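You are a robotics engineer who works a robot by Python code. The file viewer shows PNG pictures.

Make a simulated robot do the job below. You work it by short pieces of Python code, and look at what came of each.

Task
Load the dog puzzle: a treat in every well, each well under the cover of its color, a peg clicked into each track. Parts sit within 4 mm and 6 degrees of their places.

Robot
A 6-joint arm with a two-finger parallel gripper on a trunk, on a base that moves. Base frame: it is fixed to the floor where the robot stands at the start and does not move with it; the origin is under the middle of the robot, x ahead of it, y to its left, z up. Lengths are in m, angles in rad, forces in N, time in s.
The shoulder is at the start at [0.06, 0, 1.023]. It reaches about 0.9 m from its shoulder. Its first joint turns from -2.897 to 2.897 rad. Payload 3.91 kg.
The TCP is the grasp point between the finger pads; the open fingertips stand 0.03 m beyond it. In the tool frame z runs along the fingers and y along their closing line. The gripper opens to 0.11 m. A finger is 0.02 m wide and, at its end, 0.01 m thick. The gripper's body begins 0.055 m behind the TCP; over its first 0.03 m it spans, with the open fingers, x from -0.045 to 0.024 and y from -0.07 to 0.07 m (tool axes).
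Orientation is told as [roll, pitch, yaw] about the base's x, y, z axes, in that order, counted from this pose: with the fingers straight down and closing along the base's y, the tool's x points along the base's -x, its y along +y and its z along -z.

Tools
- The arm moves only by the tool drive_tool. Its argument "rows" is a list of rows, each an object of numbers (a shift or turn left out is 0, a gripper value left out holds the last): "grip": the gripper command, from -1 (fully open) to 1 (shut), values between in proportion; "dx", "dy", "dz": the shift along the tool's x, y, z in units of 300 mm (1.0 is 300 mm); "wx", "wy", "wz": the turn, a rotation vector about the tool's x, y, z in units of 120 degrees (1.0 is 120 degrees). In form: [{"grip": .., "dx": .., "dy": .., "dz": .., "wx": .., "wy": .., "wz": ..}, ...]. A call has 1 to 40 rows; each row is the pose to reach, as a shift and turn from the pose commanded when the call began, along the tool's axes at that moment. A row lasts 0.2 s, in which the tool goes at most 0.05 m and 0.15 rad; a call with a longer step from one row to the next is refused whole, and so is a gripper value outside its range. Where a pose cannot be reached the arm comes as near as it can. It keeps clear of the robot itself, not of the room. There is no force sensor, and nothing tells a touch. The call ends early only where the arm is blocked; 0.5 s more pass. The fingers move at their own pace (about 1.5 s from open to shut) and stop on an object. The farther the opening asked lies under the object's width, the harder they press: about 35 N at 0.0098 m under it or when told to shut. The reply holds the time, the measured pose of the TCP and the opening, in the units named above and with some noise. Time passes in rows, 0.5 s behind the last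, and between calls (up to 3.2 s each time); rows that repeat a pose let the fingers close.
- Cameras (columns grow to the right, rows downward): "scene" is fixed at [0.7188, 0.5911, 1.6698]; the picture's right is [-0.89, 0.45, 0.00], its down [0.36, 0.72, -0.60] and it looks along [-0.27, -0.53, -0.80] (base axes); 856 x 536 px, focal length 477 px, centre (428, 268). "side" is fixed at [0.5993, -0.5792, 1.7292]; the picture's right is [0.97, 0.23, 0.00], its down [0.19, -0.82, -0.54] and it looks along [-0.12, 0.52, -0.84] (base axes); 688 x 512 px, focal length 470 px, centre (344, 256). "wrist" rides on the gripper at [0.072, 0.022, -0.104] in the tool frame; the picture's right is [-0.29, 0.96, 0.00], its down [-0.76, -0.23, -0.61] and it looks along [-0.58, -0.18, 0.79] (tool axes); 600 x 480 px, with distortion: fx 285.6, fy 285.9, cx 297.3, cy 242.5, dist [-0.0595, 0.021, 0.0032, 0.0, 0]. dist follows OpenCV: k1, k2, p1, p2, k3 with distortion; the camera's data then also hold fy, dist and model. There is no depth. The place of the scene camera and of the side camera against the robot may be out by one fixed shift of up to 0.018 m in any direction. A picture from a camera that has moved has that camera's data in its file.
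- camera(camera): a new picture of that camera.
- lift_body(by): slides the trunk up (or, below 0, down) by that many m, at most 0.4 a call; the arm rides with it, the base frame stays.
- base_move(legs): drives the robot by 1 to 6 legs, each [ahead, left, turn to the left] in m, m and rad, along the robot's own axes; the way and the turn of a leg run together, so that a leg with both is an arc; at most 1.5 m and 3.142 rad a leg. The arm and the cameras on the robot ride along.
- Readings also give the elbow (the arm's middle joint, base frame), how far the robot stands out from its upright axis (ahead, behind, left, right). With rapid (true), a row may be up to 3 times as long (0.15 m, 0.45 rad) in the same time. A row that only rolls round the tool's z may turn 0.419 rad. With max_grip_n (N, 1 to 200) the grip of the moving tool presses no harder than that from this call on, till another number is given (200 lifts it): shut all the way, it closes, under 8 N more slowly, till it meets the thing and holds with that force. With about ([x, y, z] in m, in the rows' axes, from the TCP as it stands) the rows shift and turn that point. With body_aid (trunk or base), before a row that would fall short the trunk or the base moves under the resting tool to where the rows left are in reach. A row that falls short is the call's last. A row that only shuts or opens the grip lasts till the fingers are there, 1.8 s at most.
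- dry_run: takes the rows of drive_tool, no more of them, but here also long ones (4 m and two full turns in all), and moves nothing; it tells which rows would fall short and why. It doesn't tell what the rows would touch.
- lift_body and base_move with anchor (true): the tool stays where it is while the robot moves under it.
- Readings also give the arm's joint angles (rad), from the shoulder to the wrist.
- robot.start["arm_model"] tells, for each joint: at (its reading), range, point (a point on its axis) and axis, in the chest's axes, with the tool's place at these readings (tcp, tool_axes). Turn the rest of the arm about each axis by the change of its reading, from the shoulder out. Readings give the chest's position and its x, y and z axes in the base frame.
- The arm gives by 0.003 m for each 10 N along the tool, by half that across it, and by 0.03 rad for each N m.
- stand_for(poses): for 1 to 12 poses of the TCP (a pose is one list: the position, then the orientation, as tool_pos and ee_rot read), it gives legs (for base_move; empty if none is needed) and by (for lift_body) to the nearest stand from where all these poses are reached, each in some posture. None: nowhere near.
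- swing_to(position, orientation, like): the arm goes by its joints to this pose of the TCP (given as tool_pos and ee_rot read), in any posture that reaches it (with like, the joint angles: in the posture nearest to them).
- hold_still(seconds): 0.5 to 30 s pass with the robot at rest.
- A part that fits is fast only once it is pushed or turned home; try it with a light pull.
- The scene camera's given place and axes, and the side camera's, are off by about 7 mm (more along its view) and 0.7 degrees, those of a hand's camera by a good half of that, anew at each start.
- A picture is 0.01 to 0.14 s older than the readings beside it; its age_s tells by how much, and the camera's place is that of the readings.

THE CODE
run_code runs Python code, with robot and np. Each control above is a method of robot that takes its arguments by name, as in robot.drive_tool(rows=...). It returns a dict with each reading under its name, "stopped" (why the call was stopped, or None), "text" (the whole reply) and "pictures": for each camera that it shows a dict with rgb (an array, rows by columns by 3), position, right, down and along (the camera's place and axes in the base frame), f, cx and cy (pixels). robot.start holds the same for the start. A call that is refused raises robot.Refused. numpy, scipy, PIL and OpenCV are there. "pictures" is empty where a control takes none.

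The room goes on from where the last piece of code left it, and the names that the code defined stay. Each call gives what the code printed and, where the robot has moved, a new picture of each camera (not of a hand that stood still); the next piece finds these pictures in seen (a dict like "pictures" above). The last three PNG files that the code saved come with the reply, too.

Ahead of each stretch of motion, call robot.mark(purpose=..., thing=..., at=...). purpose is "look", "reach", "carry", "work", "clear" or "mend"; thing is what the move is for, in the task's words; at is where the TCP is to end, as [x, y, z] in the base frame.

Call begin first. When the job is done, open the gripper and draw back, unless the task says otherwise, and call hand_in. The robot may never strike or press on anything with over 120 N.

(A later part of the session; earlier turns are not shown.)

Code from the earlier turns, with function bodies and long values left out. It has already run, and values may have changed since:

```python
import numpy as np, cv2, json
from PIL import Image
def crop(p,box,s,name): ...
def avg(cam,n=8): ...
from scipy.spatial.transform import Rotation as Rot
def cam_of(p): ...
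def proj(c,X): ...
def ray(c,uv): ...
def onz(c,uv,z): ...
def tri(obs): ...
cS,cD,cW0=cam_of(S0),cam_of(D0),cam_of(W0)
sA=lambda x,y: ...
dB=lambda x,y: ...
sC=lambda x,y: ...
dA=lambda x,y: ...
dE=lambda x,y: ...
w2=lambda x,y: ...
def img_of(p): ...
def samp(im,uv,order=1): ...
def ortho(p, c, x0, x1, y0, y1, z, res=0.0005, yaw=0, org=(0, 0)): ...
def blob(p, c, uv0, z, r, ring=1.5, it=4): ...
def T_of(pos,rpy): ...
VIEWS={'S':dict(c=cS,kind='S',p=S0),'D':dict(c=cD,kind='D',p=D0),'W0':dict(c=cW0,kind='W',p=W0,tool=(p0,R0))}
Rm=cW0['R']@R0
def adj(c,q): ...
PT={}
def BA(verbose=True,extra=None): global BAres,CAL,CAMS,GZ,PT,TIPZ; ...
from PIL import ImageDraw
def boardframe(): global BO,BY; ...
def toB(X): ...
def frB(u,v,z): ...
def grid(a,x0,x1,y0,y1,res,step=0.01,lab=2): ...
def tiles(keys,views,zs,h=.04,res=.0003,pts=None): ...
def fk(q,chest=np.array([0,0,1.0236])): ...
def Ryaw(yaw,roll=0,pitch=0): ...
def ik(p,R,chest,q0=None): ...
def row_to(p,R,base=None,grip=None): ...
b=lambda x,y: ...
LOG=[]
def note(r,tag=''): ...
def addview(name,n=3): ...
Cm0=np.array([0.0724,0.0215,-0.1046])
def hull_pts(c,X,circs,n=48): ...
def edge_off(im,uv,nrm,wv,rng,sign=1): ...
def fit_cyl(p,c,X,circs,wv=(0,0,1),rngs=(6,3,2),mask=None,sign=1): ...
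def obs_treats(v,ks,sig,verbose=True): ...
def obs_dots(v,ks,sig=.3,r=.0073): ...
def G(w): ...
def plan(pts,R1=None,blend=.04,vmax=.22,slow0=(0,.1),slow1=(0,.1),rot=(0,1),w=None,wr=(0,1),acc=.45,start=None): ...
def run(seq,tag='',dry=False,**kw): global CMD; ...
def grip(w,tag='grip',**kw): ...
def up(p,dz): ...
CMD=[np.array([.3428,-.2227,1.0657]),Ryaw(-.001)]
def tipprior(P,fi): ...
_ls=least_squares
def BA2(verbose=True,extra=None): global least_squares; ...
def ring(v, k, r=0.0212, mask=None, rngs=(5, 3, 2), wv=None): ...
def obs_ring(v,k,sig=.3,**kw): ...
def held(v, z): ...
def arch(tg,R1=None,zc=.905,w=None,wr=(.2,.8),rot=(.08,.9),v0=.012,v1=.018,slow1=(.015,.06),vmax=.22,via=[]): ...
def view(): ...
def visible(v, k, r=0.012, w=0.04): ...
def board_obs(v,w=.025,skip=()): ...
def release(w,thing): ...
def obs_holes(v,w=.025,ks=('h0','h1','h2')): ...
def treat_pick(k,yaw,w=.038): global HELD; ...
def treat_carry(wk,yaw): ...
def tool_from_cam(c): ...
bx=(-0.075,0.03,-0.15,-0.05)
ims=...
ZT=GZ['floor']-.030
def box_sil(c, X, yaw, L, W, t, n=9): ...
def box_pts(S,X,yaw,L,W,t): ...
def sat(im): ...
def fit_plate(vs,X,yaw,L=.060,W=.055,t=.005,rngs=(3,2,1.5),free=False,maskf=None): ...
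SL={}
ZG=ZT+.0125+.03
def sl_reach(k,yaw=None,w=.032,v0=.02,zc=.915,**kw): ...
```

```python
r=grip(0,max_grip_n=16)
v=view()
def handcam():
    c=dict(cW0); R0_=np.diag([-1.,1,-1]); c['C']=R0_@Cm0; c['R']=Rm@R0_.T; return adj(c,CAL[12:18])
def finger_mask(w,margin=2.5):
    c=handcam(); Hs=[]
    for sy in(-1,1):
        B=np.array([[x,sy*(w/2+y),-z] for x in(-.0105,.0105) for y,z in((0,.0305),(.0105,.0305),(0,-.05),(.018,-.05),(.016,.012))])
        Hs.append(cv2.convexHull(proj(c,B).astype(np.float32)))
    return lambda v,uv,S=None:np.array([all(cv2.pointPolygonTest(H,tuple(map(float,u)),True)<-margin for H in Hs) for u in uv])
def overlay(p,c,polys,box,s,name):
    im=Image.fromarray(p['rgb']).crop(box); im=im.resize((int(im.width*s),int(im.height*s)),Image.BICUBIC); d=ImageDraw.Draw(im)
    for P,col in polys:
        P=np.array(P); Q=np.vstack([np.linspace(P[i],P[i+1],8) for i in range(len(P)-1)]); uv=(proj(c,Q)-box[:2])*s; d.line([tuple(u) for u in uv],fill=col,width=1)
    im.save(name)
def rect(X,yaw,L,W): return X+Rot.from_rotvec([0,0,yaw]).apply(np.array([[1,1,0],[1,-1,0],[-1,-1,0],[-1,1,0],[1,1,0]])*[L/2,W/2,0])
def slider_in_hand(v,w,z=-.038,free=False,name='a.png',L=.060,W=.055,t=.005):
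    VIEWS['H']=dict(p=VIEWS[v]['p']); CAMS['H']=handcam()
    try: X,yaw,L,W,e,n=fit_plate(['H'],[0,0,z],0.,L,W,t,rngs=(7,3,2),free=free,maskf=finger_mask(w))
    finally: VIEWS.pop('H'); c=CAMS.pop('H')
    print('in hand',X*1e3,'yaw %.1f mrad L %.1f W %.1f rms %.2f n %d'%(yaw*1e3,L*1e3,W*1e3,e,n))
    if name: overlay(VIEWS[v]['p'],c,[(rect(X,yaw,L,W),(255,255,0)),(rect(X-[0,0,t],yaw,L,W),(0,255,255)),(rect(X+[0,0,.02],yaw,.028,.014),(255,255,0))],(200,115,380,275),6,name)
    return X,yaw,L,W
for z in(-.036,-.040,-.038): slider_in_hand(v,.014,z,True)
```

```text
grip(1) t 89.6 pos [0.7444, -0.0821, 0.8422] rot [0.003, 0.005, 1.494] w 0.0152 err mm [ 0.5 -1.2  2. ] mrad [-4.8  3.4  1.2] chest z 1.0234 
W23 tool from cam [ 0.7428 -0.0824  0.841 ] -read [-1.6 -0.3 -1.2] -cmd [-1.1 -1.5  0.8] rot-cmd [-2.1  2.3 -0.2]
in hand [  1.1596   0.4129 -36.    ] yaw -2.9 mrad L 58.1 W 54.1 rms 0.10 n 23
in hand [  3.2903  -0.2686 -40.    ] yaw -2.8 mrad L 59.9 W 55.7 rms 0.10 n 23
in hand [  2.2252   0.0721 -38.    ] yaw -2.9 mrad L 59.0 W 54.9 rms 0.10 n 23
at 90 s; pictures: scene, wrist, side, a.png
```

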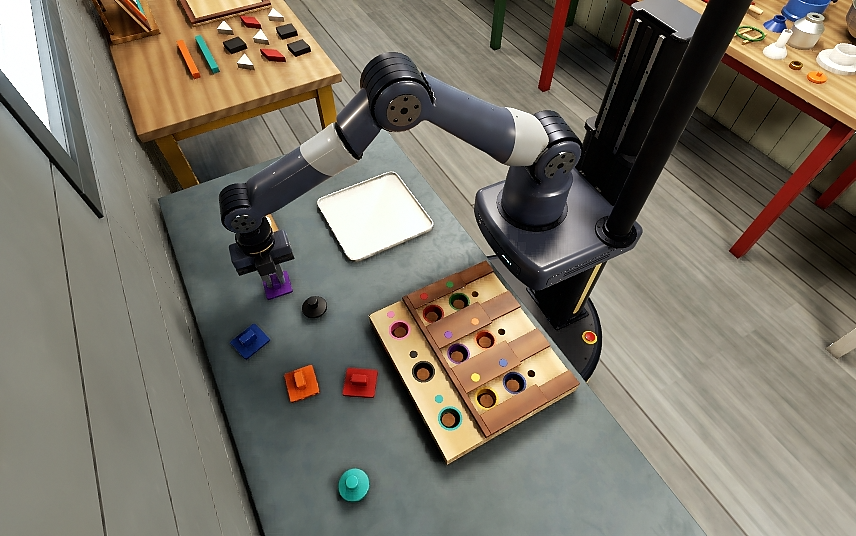

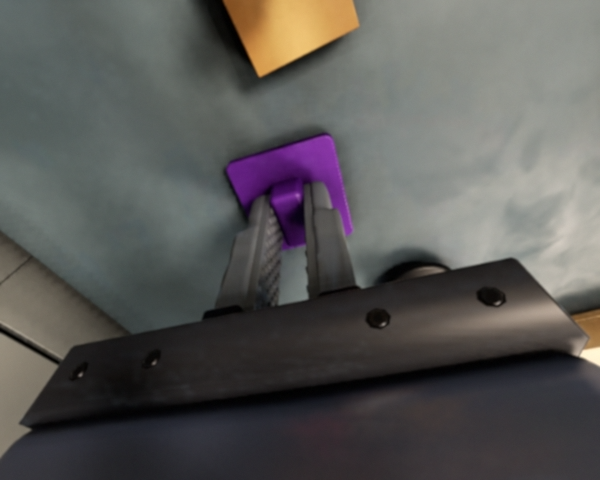

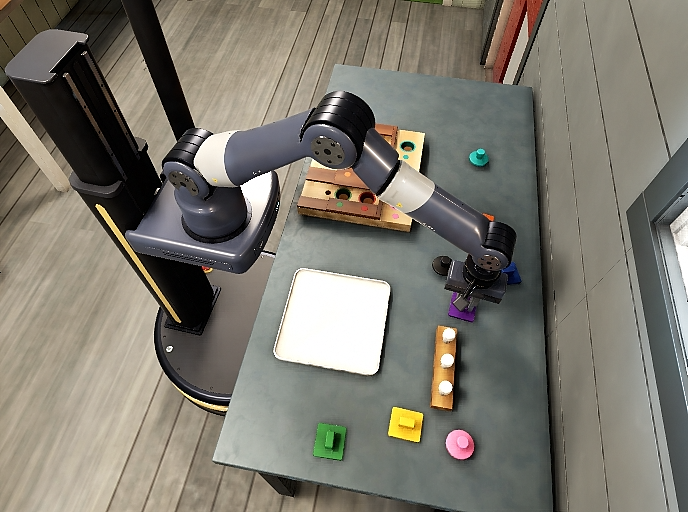

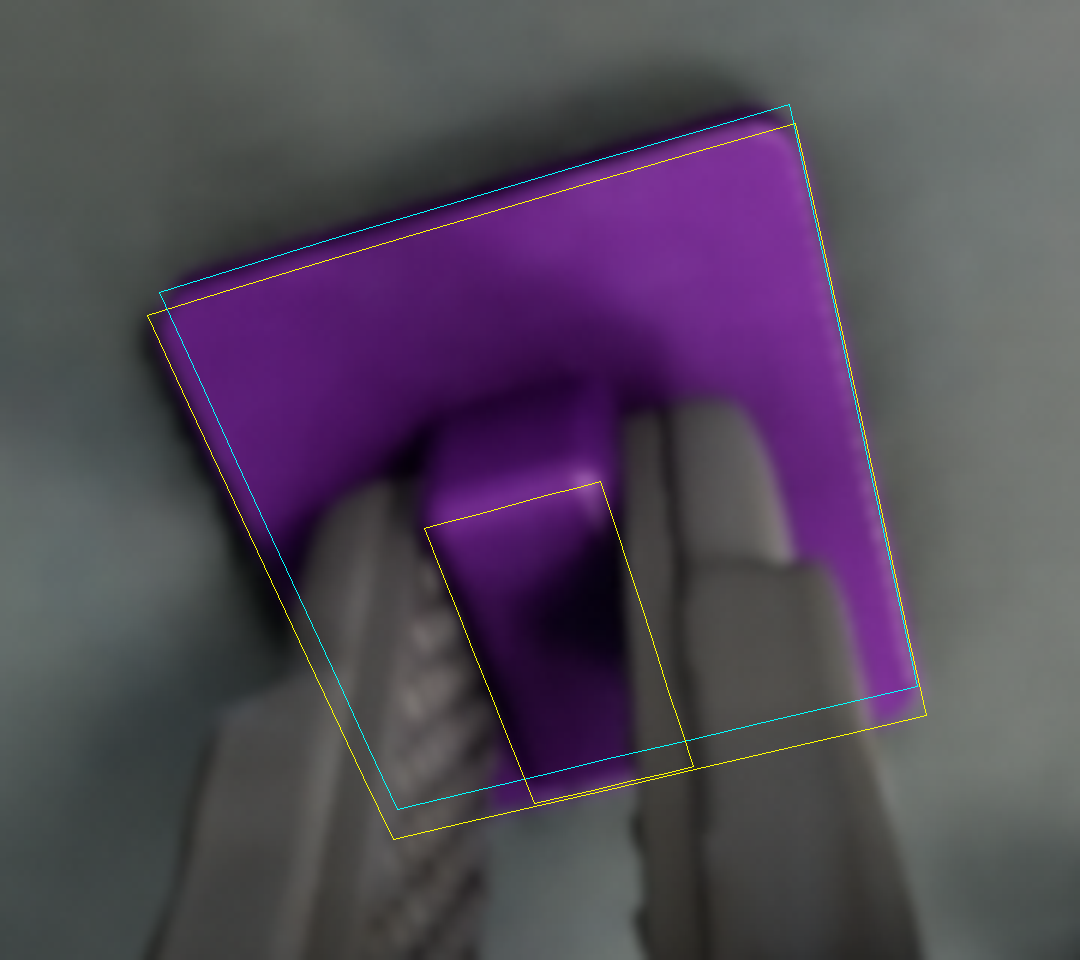

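```python
ZF=GZ['floor']
TV=dict(red=-.1002,green=-.1002,purple=.0001,orange=.0001,yellow=.1001,blue=.1001)
SH=np.array([.0022,.0001,-.043])
OFFB=np.array([.0004,-.0006,.0014])
def sl_carry(k,SH,zc=.925,via=[],R1=None):
    tg=frB(-.029,TV[k],ZF+.010)-Rot.from_rotvec([0,0,BY]).apply(SH)-OFFB
    robot.mark(purpose='carry',thing=k+' cover',at=list(map(float,tg-[0,0,.01])))
    r=run(arch(tg,Ryaw(BY) if R1 is None else R1,zc=zc,v0=.015,v1=.012,rot=(.08,.88),slow1=(.012,.05),via=via),'to bay')
    v=view(); crop(VIEWS[v]['p'],(100,0,500,300),3.4,'a.png'); return v
v=sl_carry('purple',SH)
```

```text
to bay(18) t 94.1 pos [0.3455, 0.2434, 0.8795] rot [0.0, 0.003, 0.038] w 0.0152 err mm [ 1.3 -0.9 -0.2] mrad [-0.1  3.   1.9] chest z 1.0228 
W24 tool from cam [0.3434 0.2433 0.8799] -read [-2.1 -0.1  0.4] -cmd [-0.8 -0.9  0.2] rot-cmd [-0.2  1.9  1.5]
at 94 s; pictures: scene, wrist, side, a.png
```

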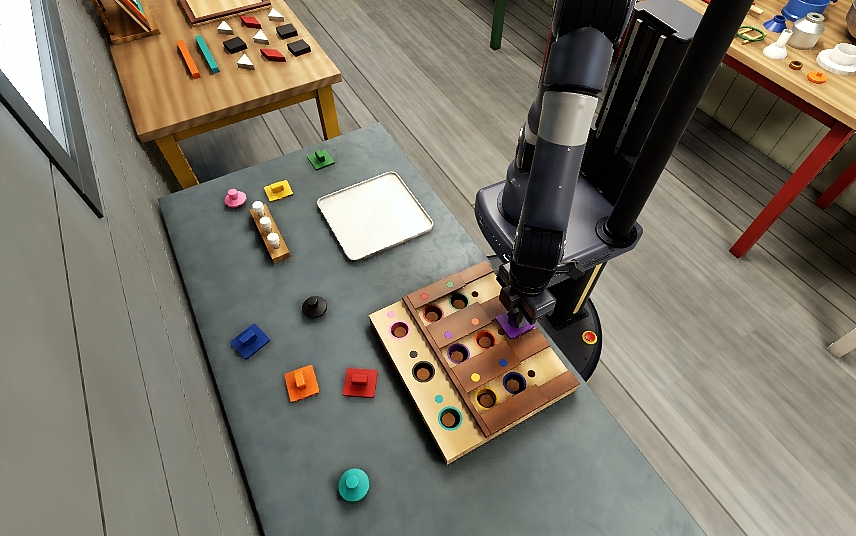

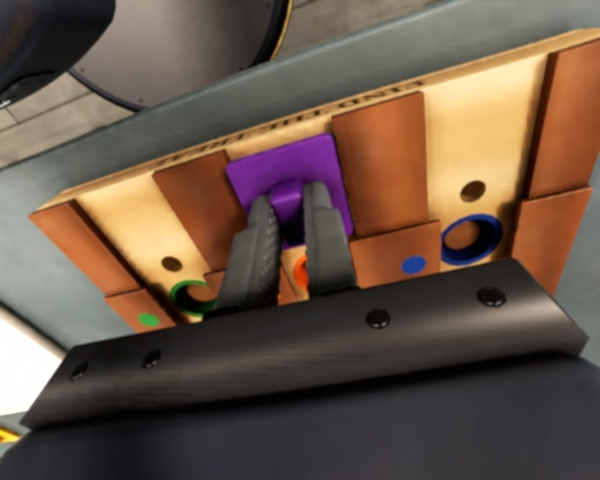

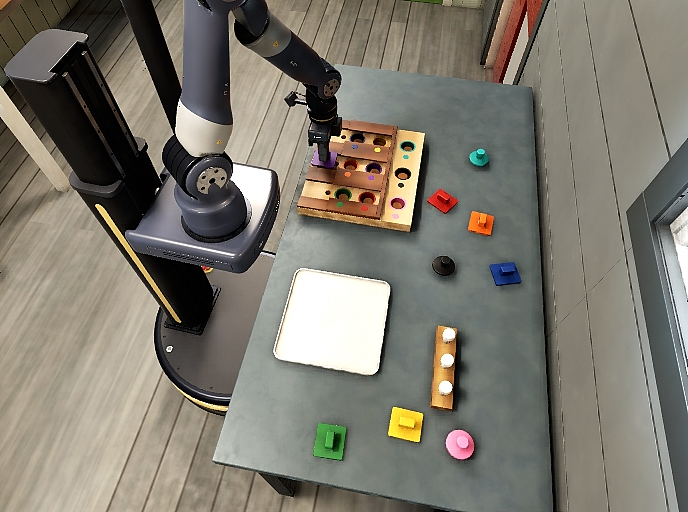

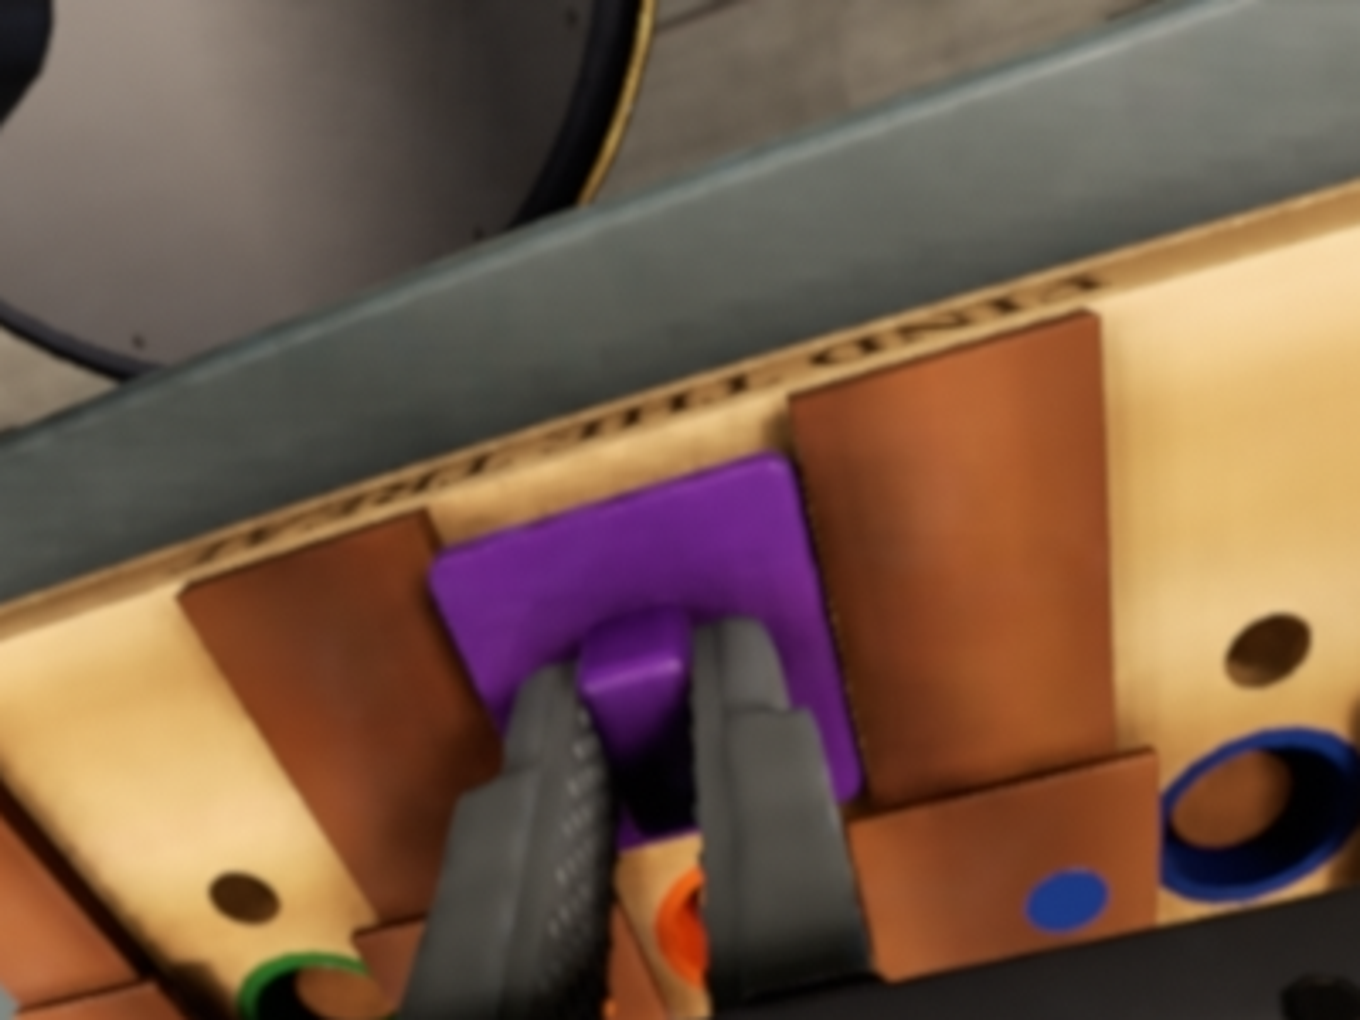

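```python
def locate(v,keys,verbose=True,pts=None):
    c=adj(VIEWS[v]['c'],CAL[12:18]); p,R=VIEWS[v]['tool']; P=np.array([PT[k] for k in keys])
    # orientation prior: mean of camera data and reading
    def cam(q):
        d=dict(c); dR=Rot.from_rotvec(q[3:]).as_matrix(); d['C']=p+q[:3]+dR@(c['C']-p); d['R']=c['R']@dR.T; return d
    q=np.zeros(6)
    for it in range(2):
        B=[blob(VIEWS[v]['p'],cam(q),proj(cam(q),PT[k]),PT[k][2],.0072 if k[0]=='h' else .0078) for k in keys]
        ok=np.array([b[2]<.00025 and abs(b[1]-.0075)<.0008 for b in B]); U=np.array([b[0] for b in B])
        s=_ls(lambda q:np.r_[((proj(cam(q),P)-U)[ok]/.15).ravel(),q[:3]/.001,q[3:]/.0015],q,x_scale=1e-3); q=s.x
    CAMS[v]=cam(q); tp,tR=tool_from_cam(CAMS[v])
    if verbose: print(v,[(k,round(b[1]*1e3,1),round(b[2]*1e3,2)) for k,b in zip(keys,B)],'res px',np.round((proj(cam(q),P)-U)[ok].ravel(),2),'\n   true-cmd',np.round((tp-CMD[0])*1e3,2),np.round(Rot.from_matrix(tR@CMD[1].T).as_rotvec()*1e3,1))
    return tp,tR
FLIP=np.diag([-1.,1,-1])
def slider_state(v,k,keys,zh=-.038):
    tp,tR=locate(v,keys); X,yaw,L,W=slider_in_hand(v,.0152,zh,name=None)
    Xw=tp+tR@FLIP@(X-[0,0,.005]); uv=toB(Xw); d=tR@FLIP@[np.cos(yaw),np.sin(yaw),0]; ya=np.arctan2(d[1],d[0])-BY
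    print('slider u %.1f  v-off %.2f  above floor %.1f  yaw %.1f mrad'%(uv[0]*1e3,(uv[1]-TV[k])*1e3,(Xw[2]-ZF)*1e3,ya*1e3))
    polys=[([frB(-.064,TV[k]+s*.0285,ZF+.0062),frB(.008,TV[k]+s*.0285,ZF+.0062)],(0,255,0)) for s in(-1,1)]+[([frB(-.064,TV[k]+s*.0715,ZF+.0062),frB(.008,TV[k]+s*.0715,ZF+.0062)],(0,255,0)) for s in(-1,1)]
    overlay(VIEWS[v]['p'],CAMS[v],polys,(130,70,460,290),4,'a.png')
    return uv[0],uv[1]-TV[k],Xw[2]-ZF,ya
stt=slider_state(v,'purple',['h0','h2','dot_blue','dot_green'])
```

```text
W24 [('h0', np.float64(7.1), np.float64(0.04)), ('h2', np.float64(7.0), np.float64(0.07)), ('dot_blue', np.float64(7.8), np.float64(0.04)), ('dot_green', np.float64(7.5), np.float64(0.06))] res px [-0.12 -0.02 -0.08  0.21  0.17 -0.22  0.03  0.02] 
   true-cmd [-0.08 -1.33  0.73] [-1.1  2.1  0.6]
in hand [  2.9062  -0.1587 -38.    ] yaw -3.0 mrad L 60.0 W 55.0 rms 0.29 n 21
slider u -28.9  v-off -1.01  above floor 9.3  yaw -2.5 mrad
at 94 s; pictures: a.png
```

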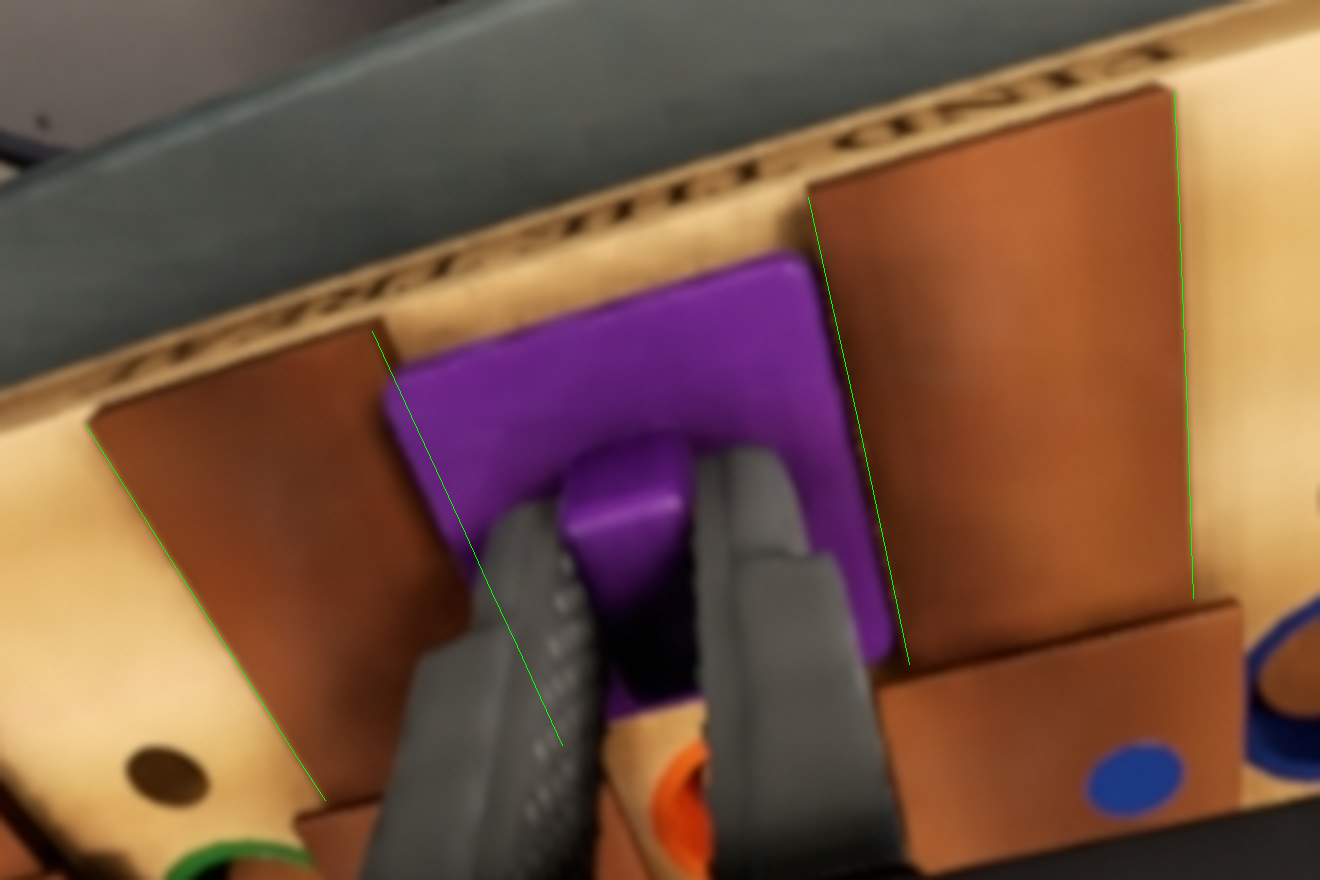

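```python
print(PT['tc0'][2]-ZF)
def dB_(du,dv,dz): return np.r_[Rot.from_rotvec([0,0,BY]).apply([du,dv,0])[:2],dz]
def sl_lower(stt,extra=.0005,gain=1.):
    u,dv,h,ya=stt; a=CMD[0]; R=Rot.from_rotvec([0,0,-ya*.7]).as_matrix()@CMD[1]
    seq=[(a+dB_(0,-dv*gain,-f*(h+extra)),R,None) for f in(.1,.35,.7,1.)]
    return run(seq,'lower')
sl_lower(stt); v=view(); stt=slider_state(v,'purple',['h0','h2','dot_blue'])
```

```text
-0.0322559030716667
lower(4) t 95.1 pos [0.3441, 0.2443, 0.8712] rot [0.0, 0.001, 0.038] w 0.0152 err mm [-0.1 -1.   1.4] mrad [-0.   1.   0.2] chest z 1.023 
W25 tool from cam [0.3448 0.245  0.8706] -read [ 0.7  0.7 -0.6] -cmd [ 0.6 -0.3  0.8] rot-cmd [-0.5  2.6 -0.4]
W25 [('h0', np.float64(7.0), np.float64(0.06)), ('h2', np.float64(7.0), np.float64(0.14)), ('dot_blue', np.float64(6.3), np.float64(1.13))] res px [-0.03 -0.04  0.01  0.04] 
   true-cmd [ 0.31 -0.8   1.72] [ 0.1  2.6 -1.5]
in hand [  3.1597  -0.8016 -38.    ] yaw -1.6 mrad L 60.0 W 55.0 rms 0.55 n 20
slider u -28.3  v-off -0.07  above floor 0.5  yaw -1.4 mrad
at 95 s; pictures: scene, wrist, side, a.png
```

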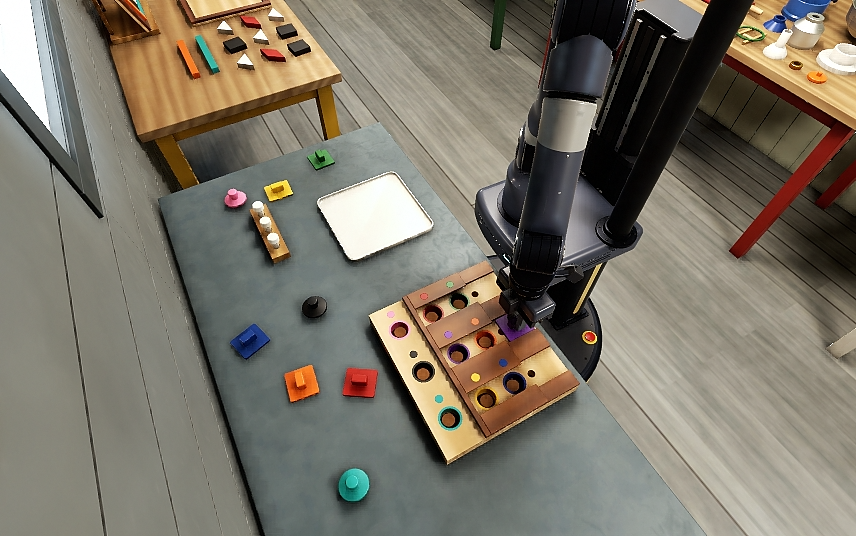

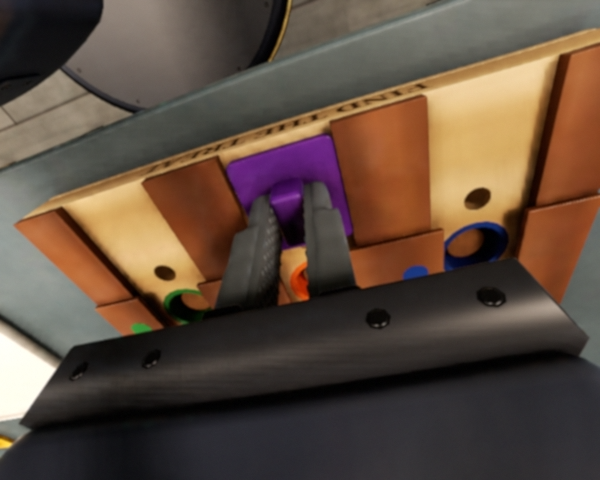

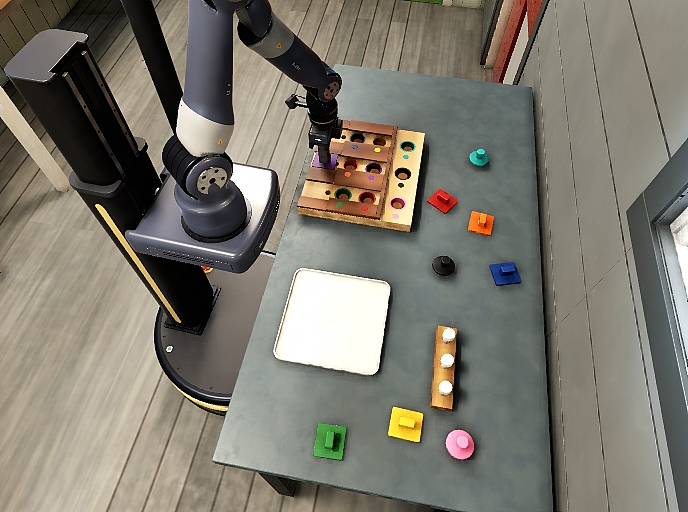

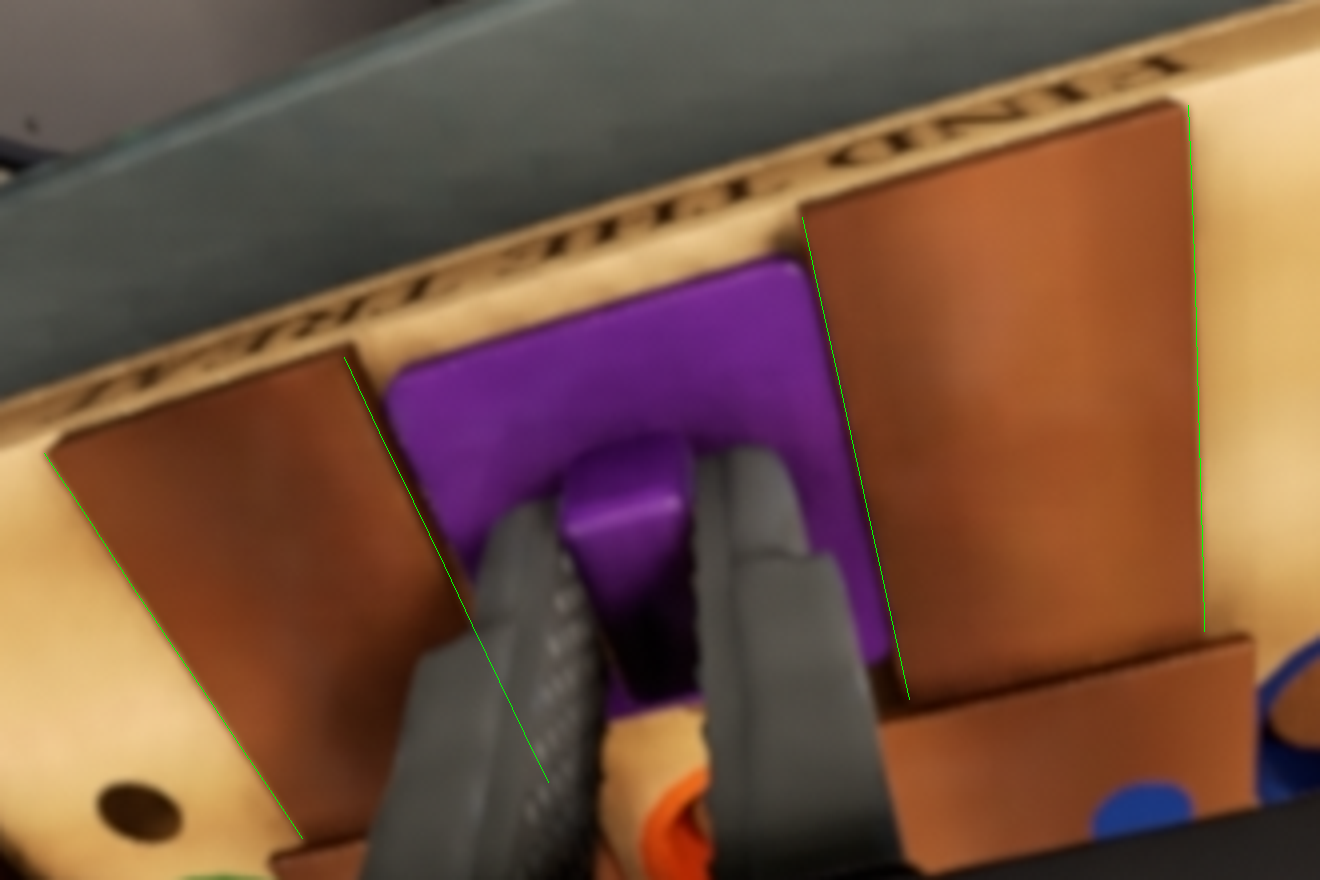

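```python
def shift_px(va,vb,box=(232,140,335,180)):
    A=cv2.cvtColor(img_of(VIEWS[va]['p']),cv2.COLOR_RGB2GRAY); return None
def fit_plate(vs,X,yaw,L=.060,W=.055,t=.005,rngs=(3,2,1.5),free=False,maskf=None):
    # edges by the distance in chroma to the plate's own colour
    X=np.array(X,float); ims={}
    for v in vs:
        im=img_of(VIEWS[v]['p']); Rz=Rot.from_rotvec([0,0,yaw])
        col=np.median(samp(im,proj(CAMS[v],X+Rz.apply([[-.022,y,0] for y in np.linspace(-.018,.018,9)]))),0)
        u=col/np.linalg.norm(col); n=np.linalg.norm(im,axis=-1,keepdims=True)+12; d=np.linalg.norm(im/n-u*np.linalg.norm(col)/(np.linalg.norm(col)+12),axis=-1,keepdims=True)
        ims[v]=np.repeat(-np.minimum(d,.3)*500,3,-1)
    for rng in rngs:
        dat=[]
        for v in vs:
            c=CAMS[v]; S=box_sil(c,X,yaw,L,W,t,13); P=box_pts(S,X,yaw,L,W,t); uv=proj(c,P)
            S2=S.copy(); S2[np.arange(len(S)),1-S[:,3].astype(int)]+=.01; tt=proj(c,box_pts(S2,X,yaw,L,W,t))-uv; nr=np.stack([tt[:,1],-tt[:,0]],-1); nr/=np.linalg.norm(nr,axis=1)[:,None]
            nr*=np.sign(np.sum(nr*(uv-proj(c,X)),1))[:,None]
            off,g=edge_off(ims[v],uv,nr,(1,0,0),rng,-1); ok=g>.25*np.percentile(g,75)
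            if maskf: ok&=maskf(v,uv,S)
            dat.append((c,S[ok],(uv+nr*off[:,None])[ok],nr[ok]))
        f=lambda q:np.concatenate([np.sum((proj(c,box_pts(S,X+[q[0],q[1],0],yaw+q[2],L+q[3],W+q[4],t))-tg)*nr,1) for c,S,tg,nr in dat]+[q[3:]*(30 if free else 1e5)])
        s=_ls(f,np.zeros(5),loss='soft_l1',f_scale=.3,x_scale=[1e-3,1e-3,.02,1e-3,1e-3]); q=s.x; X[:2]+=q[:2]; yaw+=q[2]; L+=q[3]; W+=q[4]
    return X,yaw,L,W,np.sqrt(np.mean(s.fun**2)),len(s.fun)-2
for vv in('W23','W24','W25'): slider_in_hand(vv,.0152,name=None,free=True)
robot.mark(purpose='work',thing='purple cover',at=list(map(float,frB(.097,0,.871))))
run(plan([CMD[0]+dB_(.004,-.0003,-.0004),CMD[0]+dB_(.020,-.0003,-.0004)],blend=.002,vmax=.04),'enter')
v=view(); stt=slider_state(v,'purple',['h0','h2','dot_blue'])
```

```text
in hand [  1.5822  -0.3725 -38.    ] yaw -5.9 mrad L 59.1 W 55.3 rms 0.30 n 33
in hand [  1.4327  -0.0444 -38.    ] yaw -1.7 mrad L 57.8 W 55.6 rms 0.15 n 33
in hand [  1.5725  -0.2417 -38.    ] yaw 0.6 mrad L 57.6 W 54.6 rms 0.11 n 33
enter(3) t 96.0 pos [0.3649, 0.2453, 0.8714] rot [0.0, 0.003, 0.038] w 0.0152 err mm [ 0.7 -0.4  2. ] mrad [-0.1  3.   0.2] chest z 1.0228 
W26 tool from cam [0.3653 0.2454 0.8725] -read [0.4 0.1 1.1] -cmd [ 1.1 -0.3  3.1] rot-cmd [-1.4  1.8 -0.3]
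W26 [('h0', np.float64(7.1), np.float64(0.08)), ('h2', np.float64(7.1), np.float64(0.08)), ('dot_blue', np.float64(7.9), np.float64(0.05))] res px [-0.1  -0.02 -0.04  0.23  0.13 -0.25] 
   true-cmd [ 0.64 -0.19  2.13] [-2.   2.3 -2.6]
in hand [  2.8205  -0.4013 -38.    ] yaw -4.0 mrad L 60.0 W 55.0 rms 0.41 n 30
slider u -8.2  v-off 0.53  above floor 0.5  yaw -4.9 mrad
at 96 s; pictures: scene, wrist, side, a.png
```

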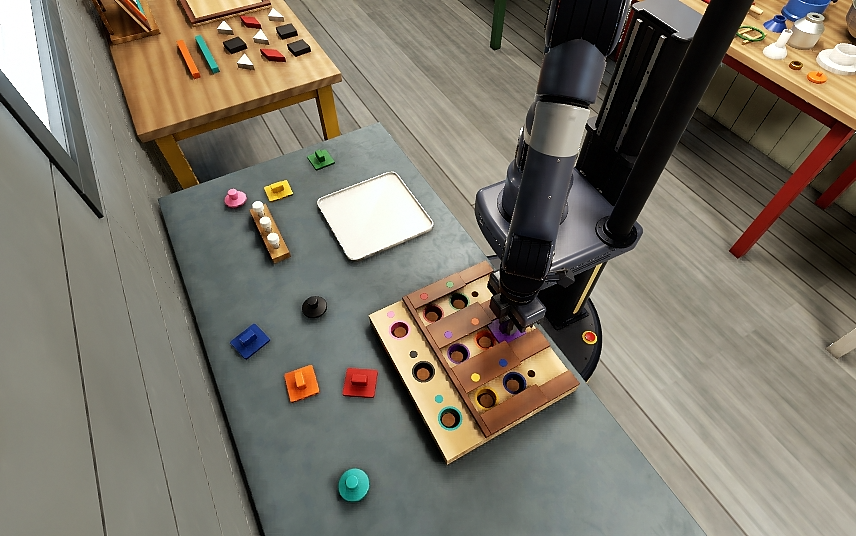

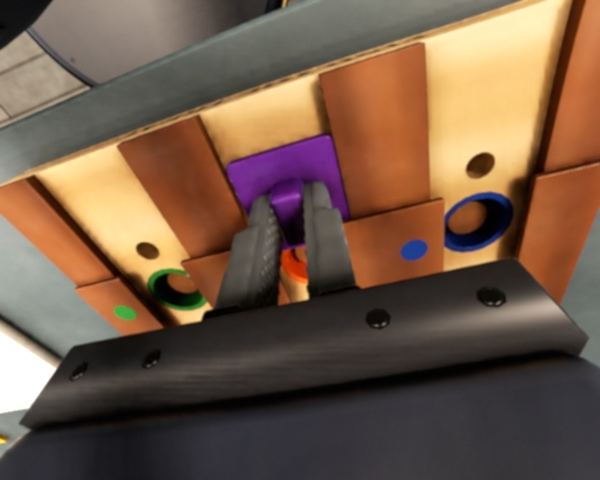

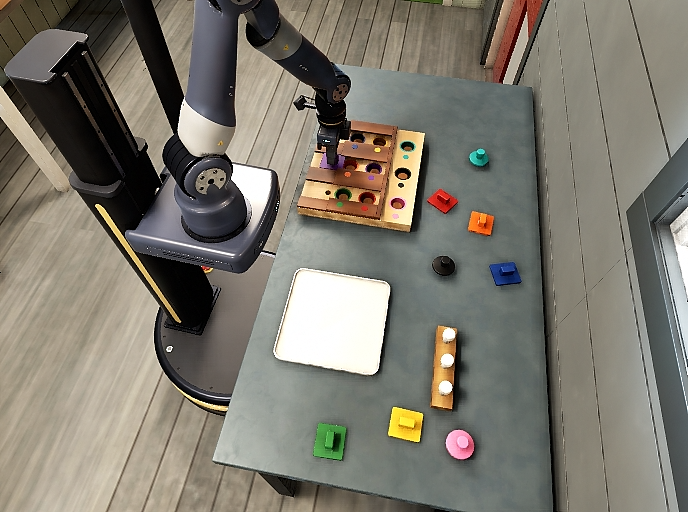

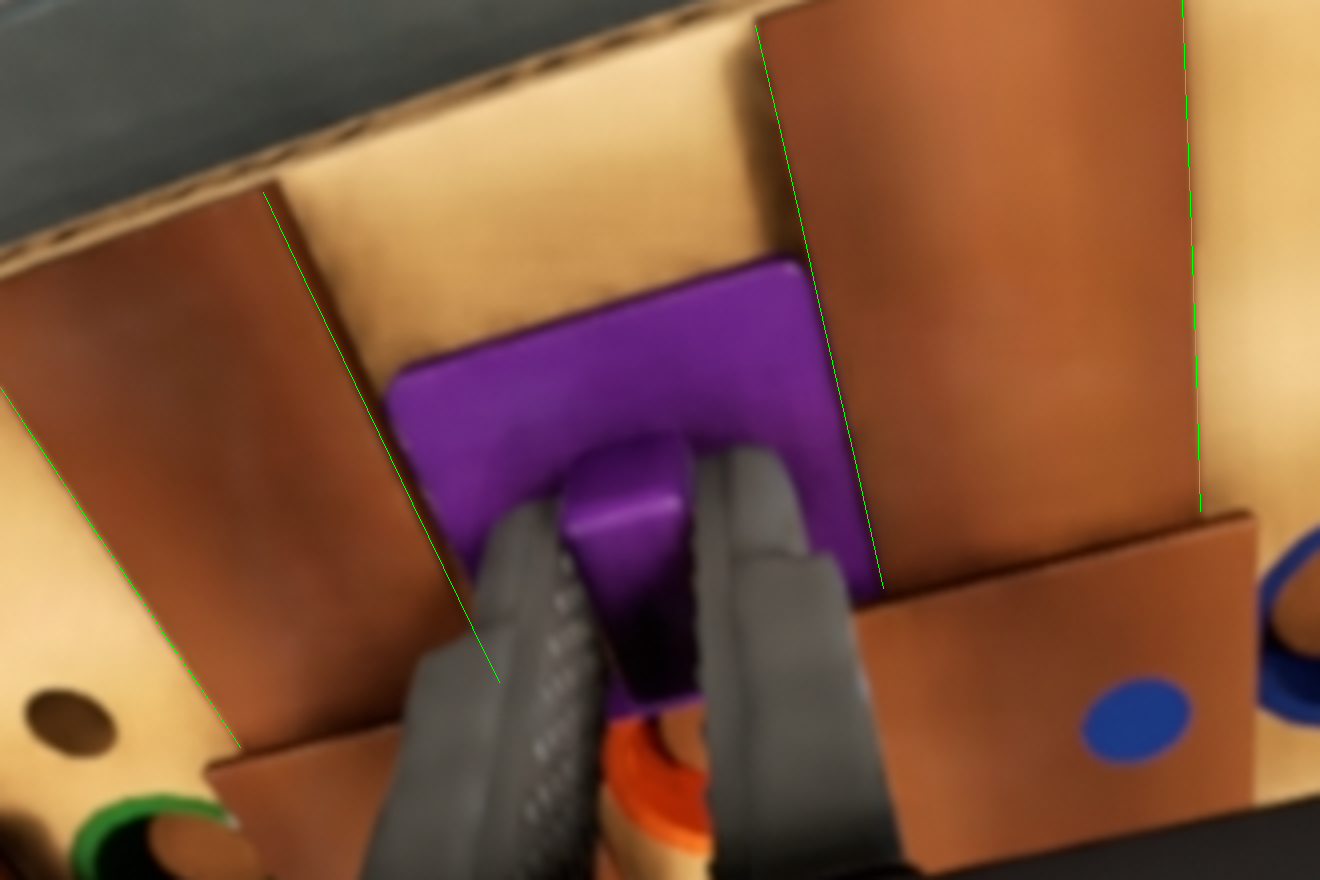

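```python
run(plan([CMD[0]+dB_(.01,-.0006,.0004),CMD[0]+dB_(.1074,-.0006,.0004)],blend=.004,vmax=.1,slow1=(.008,.04)),'slide')
v=view(); print([k for k in PT if (k[:3]=='dot' or k[0]=='h') and visible(v,k,.011,.016)])
stt=slider_state(v,'purple',[k for k in PT if (k[:3]=='dot' or k[0]=='h') and visible(v,k,.011,.016)])
```

```text
slide(7) t 97.9 pos [0.4707, 0.248, 0.8713] rot [-0.001, 0.004, 0.038] w 0.0152 err mm [-0.8 -1.   1.5] mrad [-1.2  4.   0.2] chest z 1.0229 
W27 tool from cam [0.4714 0.2474 0.8712] -read [ 0.7 -0.6 -0.1] -cmd [-0.2 -1.6  1.4] rot-cmd [0.8 1.1 0.3]
['dot_blue', 'dot_orange', 'dot_red', 'dot_yellow']
W27 [('dot_blue', np.float64(7.9), np.float64(0.04)), ('dot_orange', np.float64(7.9), np.float64(0.04)), ('dot_red', np.float64(7.7), np.float64(0.07)), ('dot_yellow', np.float64(8.1), np.float64(0.05))] res px [ 0.07  0.09 -0.01 -0.04 -0.04  0.04 -0.06 -0.11] 
   true-cmd [-0.79 -1.45  1.68] [-0.7  1.4 -1.3]
in hand [  1.2337  97.7078 -38.    ] yaw -7.1 mrad L 60.0 W 55.0 rms 0.00 n 0
slider u 96.1  v-off 96.88  above floor 0.4  yaw -6.6 mrad
at 98 s; pictures: scene, wrist, side, a.png
```

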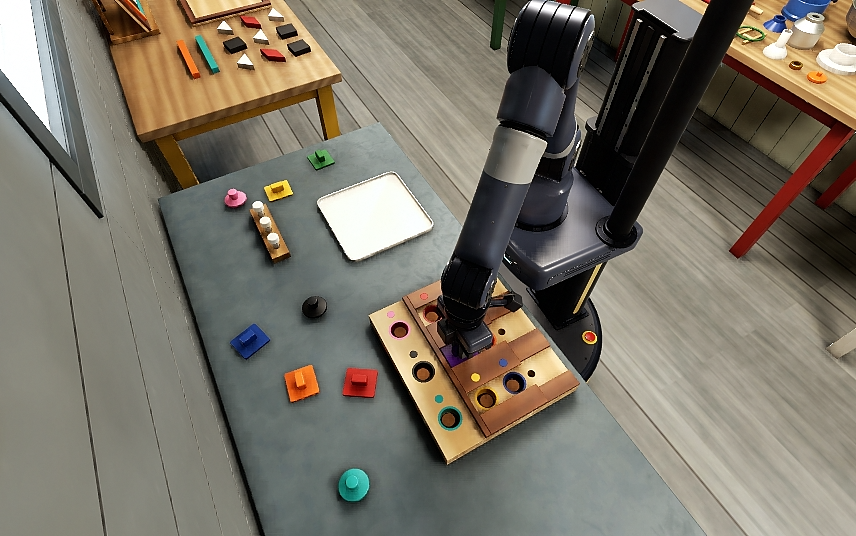

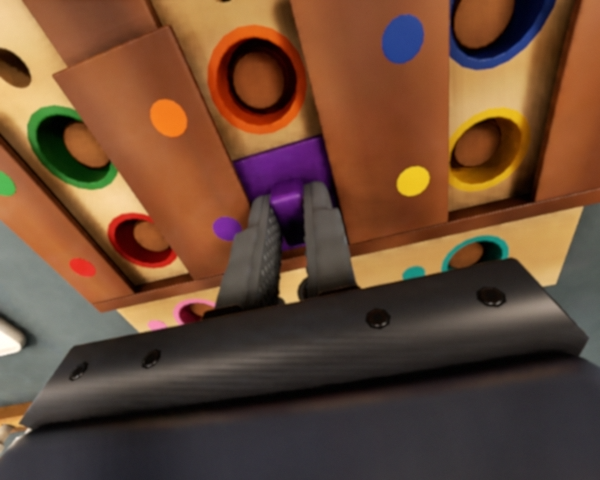

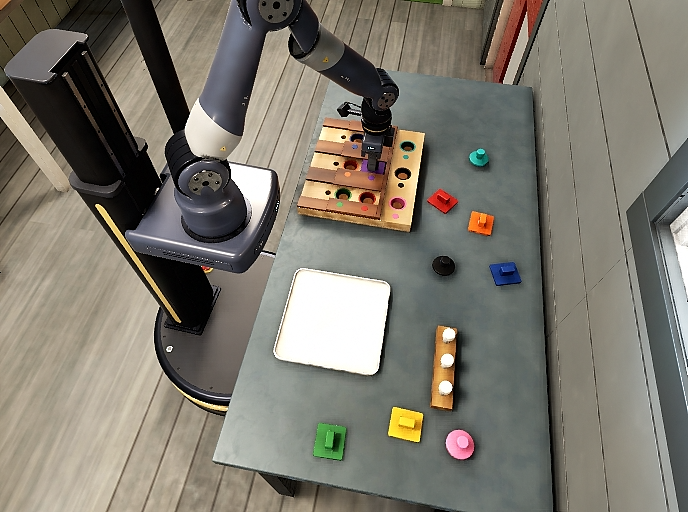

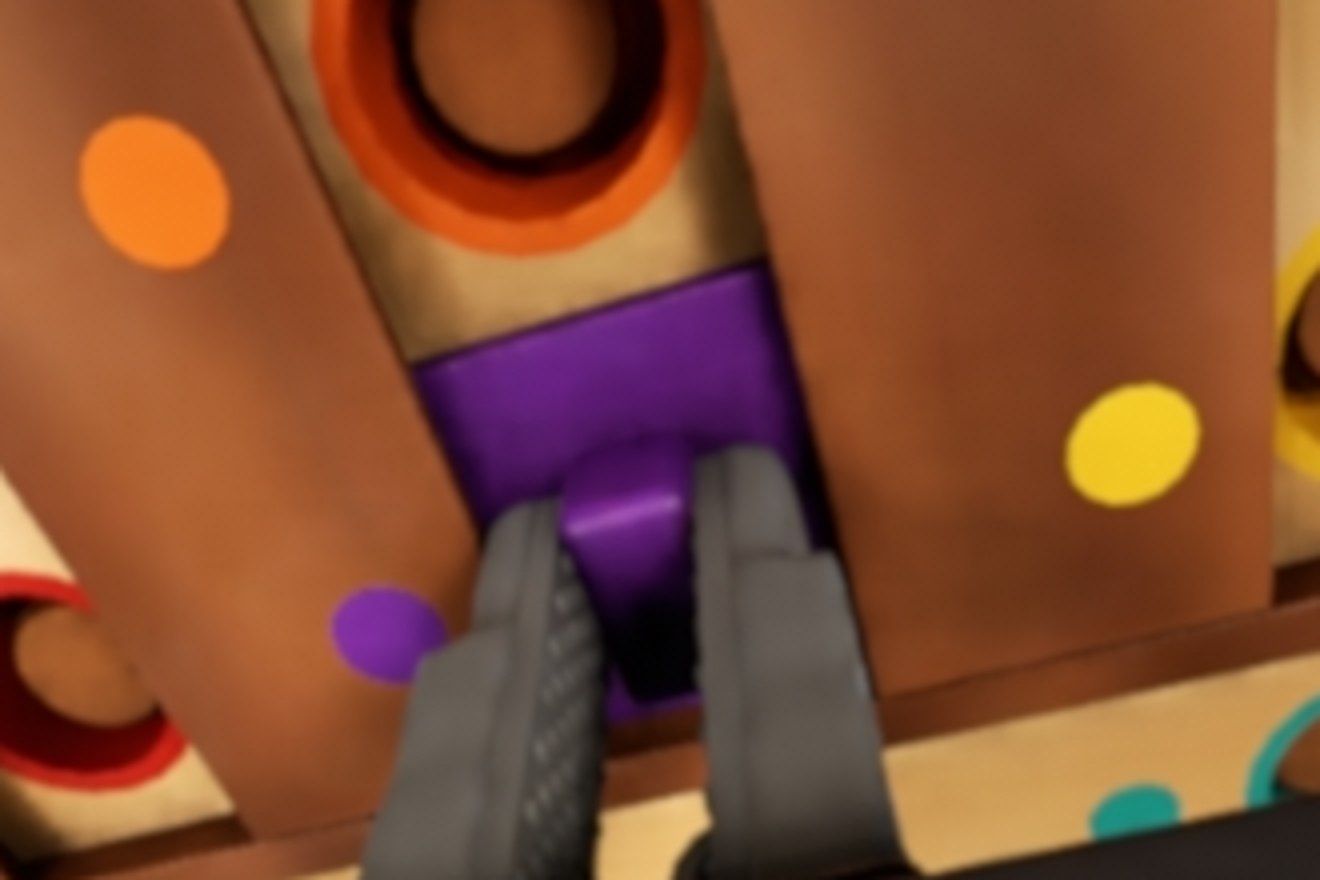

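```python
run([(CMD[0]+dB_(.0021,.0003,0),CMD[1],None)],'home')
tp=np.array(LOG[-1]['pos']); print(toB(tp)*1e3)
release(.028,'purple cover')
v=view(); keys=[k for k in PT if (k[:3]=='dot' or k[0]=='h') and visible(v,k,.011,.028)]; tp,tR=locate(v,keys); print('tool uv',toB(tp)*1e3)
def rear_edge(v,k,u0):
    # bottom edge of the slider's near end, against the wooden floor
    im=img_of(VIEWS[v]['p']); c=CAMS[v]; ys=np.linspace(-.014,.014,12); P=np.array([frB(u0-.03,TV[k]+y,ZF) for y in ys]); uv=proj(c,P)
    d=proj(c,P+dB_(-.001,0,0))-uv; sc=np.linalg.norm(d,axis=1); off,g=edge_off(im,uv,d/sc[:,None],(.4,.4,.2),7,1)
    u=u0-off/sc*1e-3; a=np.polyfit(ys,u,1); print(k,'centre u %.1f (by near edge), turn %.1f deg'%(a[1]*1e3,-np.degrees(a[0]))); return a[1]
rear_edge(v,'purple',.099); crop(VIEWS[v]['p'],(130,70,460,290),4,'b.png')
v=sl_reach('orange',v0=.018)
```

```text
home(1) t 98.4 pos [0.4736, 0.2475, 0.8705] rot [-0.001, 0.004, 0.038] w 0.0152 err mm [ 0.  -1.8  0.7] mrad [-1.2  4.   0.2] chest z 1.0228 
[97.8564 -0.8211]
open(1) t 98.9 pos [0.4758, 0.2479, 0.8702] rot [0.0, 0.003, 0.037] w 0.0241 err mm [ 2.2 -1.4  0.4] mrad [-0.1  3.  -0.8] chest z 1.0228 
W28 tool from cam [0.475  0.2488 0.8701] -read [-0.8  0.9 -0.1] -cmd [ 1.4 -0.6  0.2] rot-cmd [-1.3  3.3 -0.8]
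W28 [('dot_orange', np.float64(7.9), np.float64(0.04)), ('dot_red', np.float64(7.7), np.float64(0.09)), ('dot_yellow', np.float64(8.0), np.float64(0.06))] res px [ 0.04  0.05 -0.08 -0.05  0.01 -0.02] 
   true-cmd [ 0.71 -0.8   0.46] [-1.6  3.3 -2.5]
tool uv [98.6026  0.2038]
purple centre u 99.9 (by near edge), turn 0.0 deg
to orange(16) t 103.1 pos [0.7644, 0.1584, 0.8387] rot [-0.003, 0.0, 1.491] w 0.0318 err mm [ 0.4 -1.3 -1.5] mrad [-0.2 -3.   1.3] chest z 1.0226 
W29 tool from cam [0.7642 0.1581 0.8386] -read [-0.2 -0.3 -0.1] -cmd [ 0.2 -1.7 -1.6] rot-cmd [ 0.2 -2.5 -1.4]
at 103 s; pictures: scene, wrist, side, b.png, a.png
```

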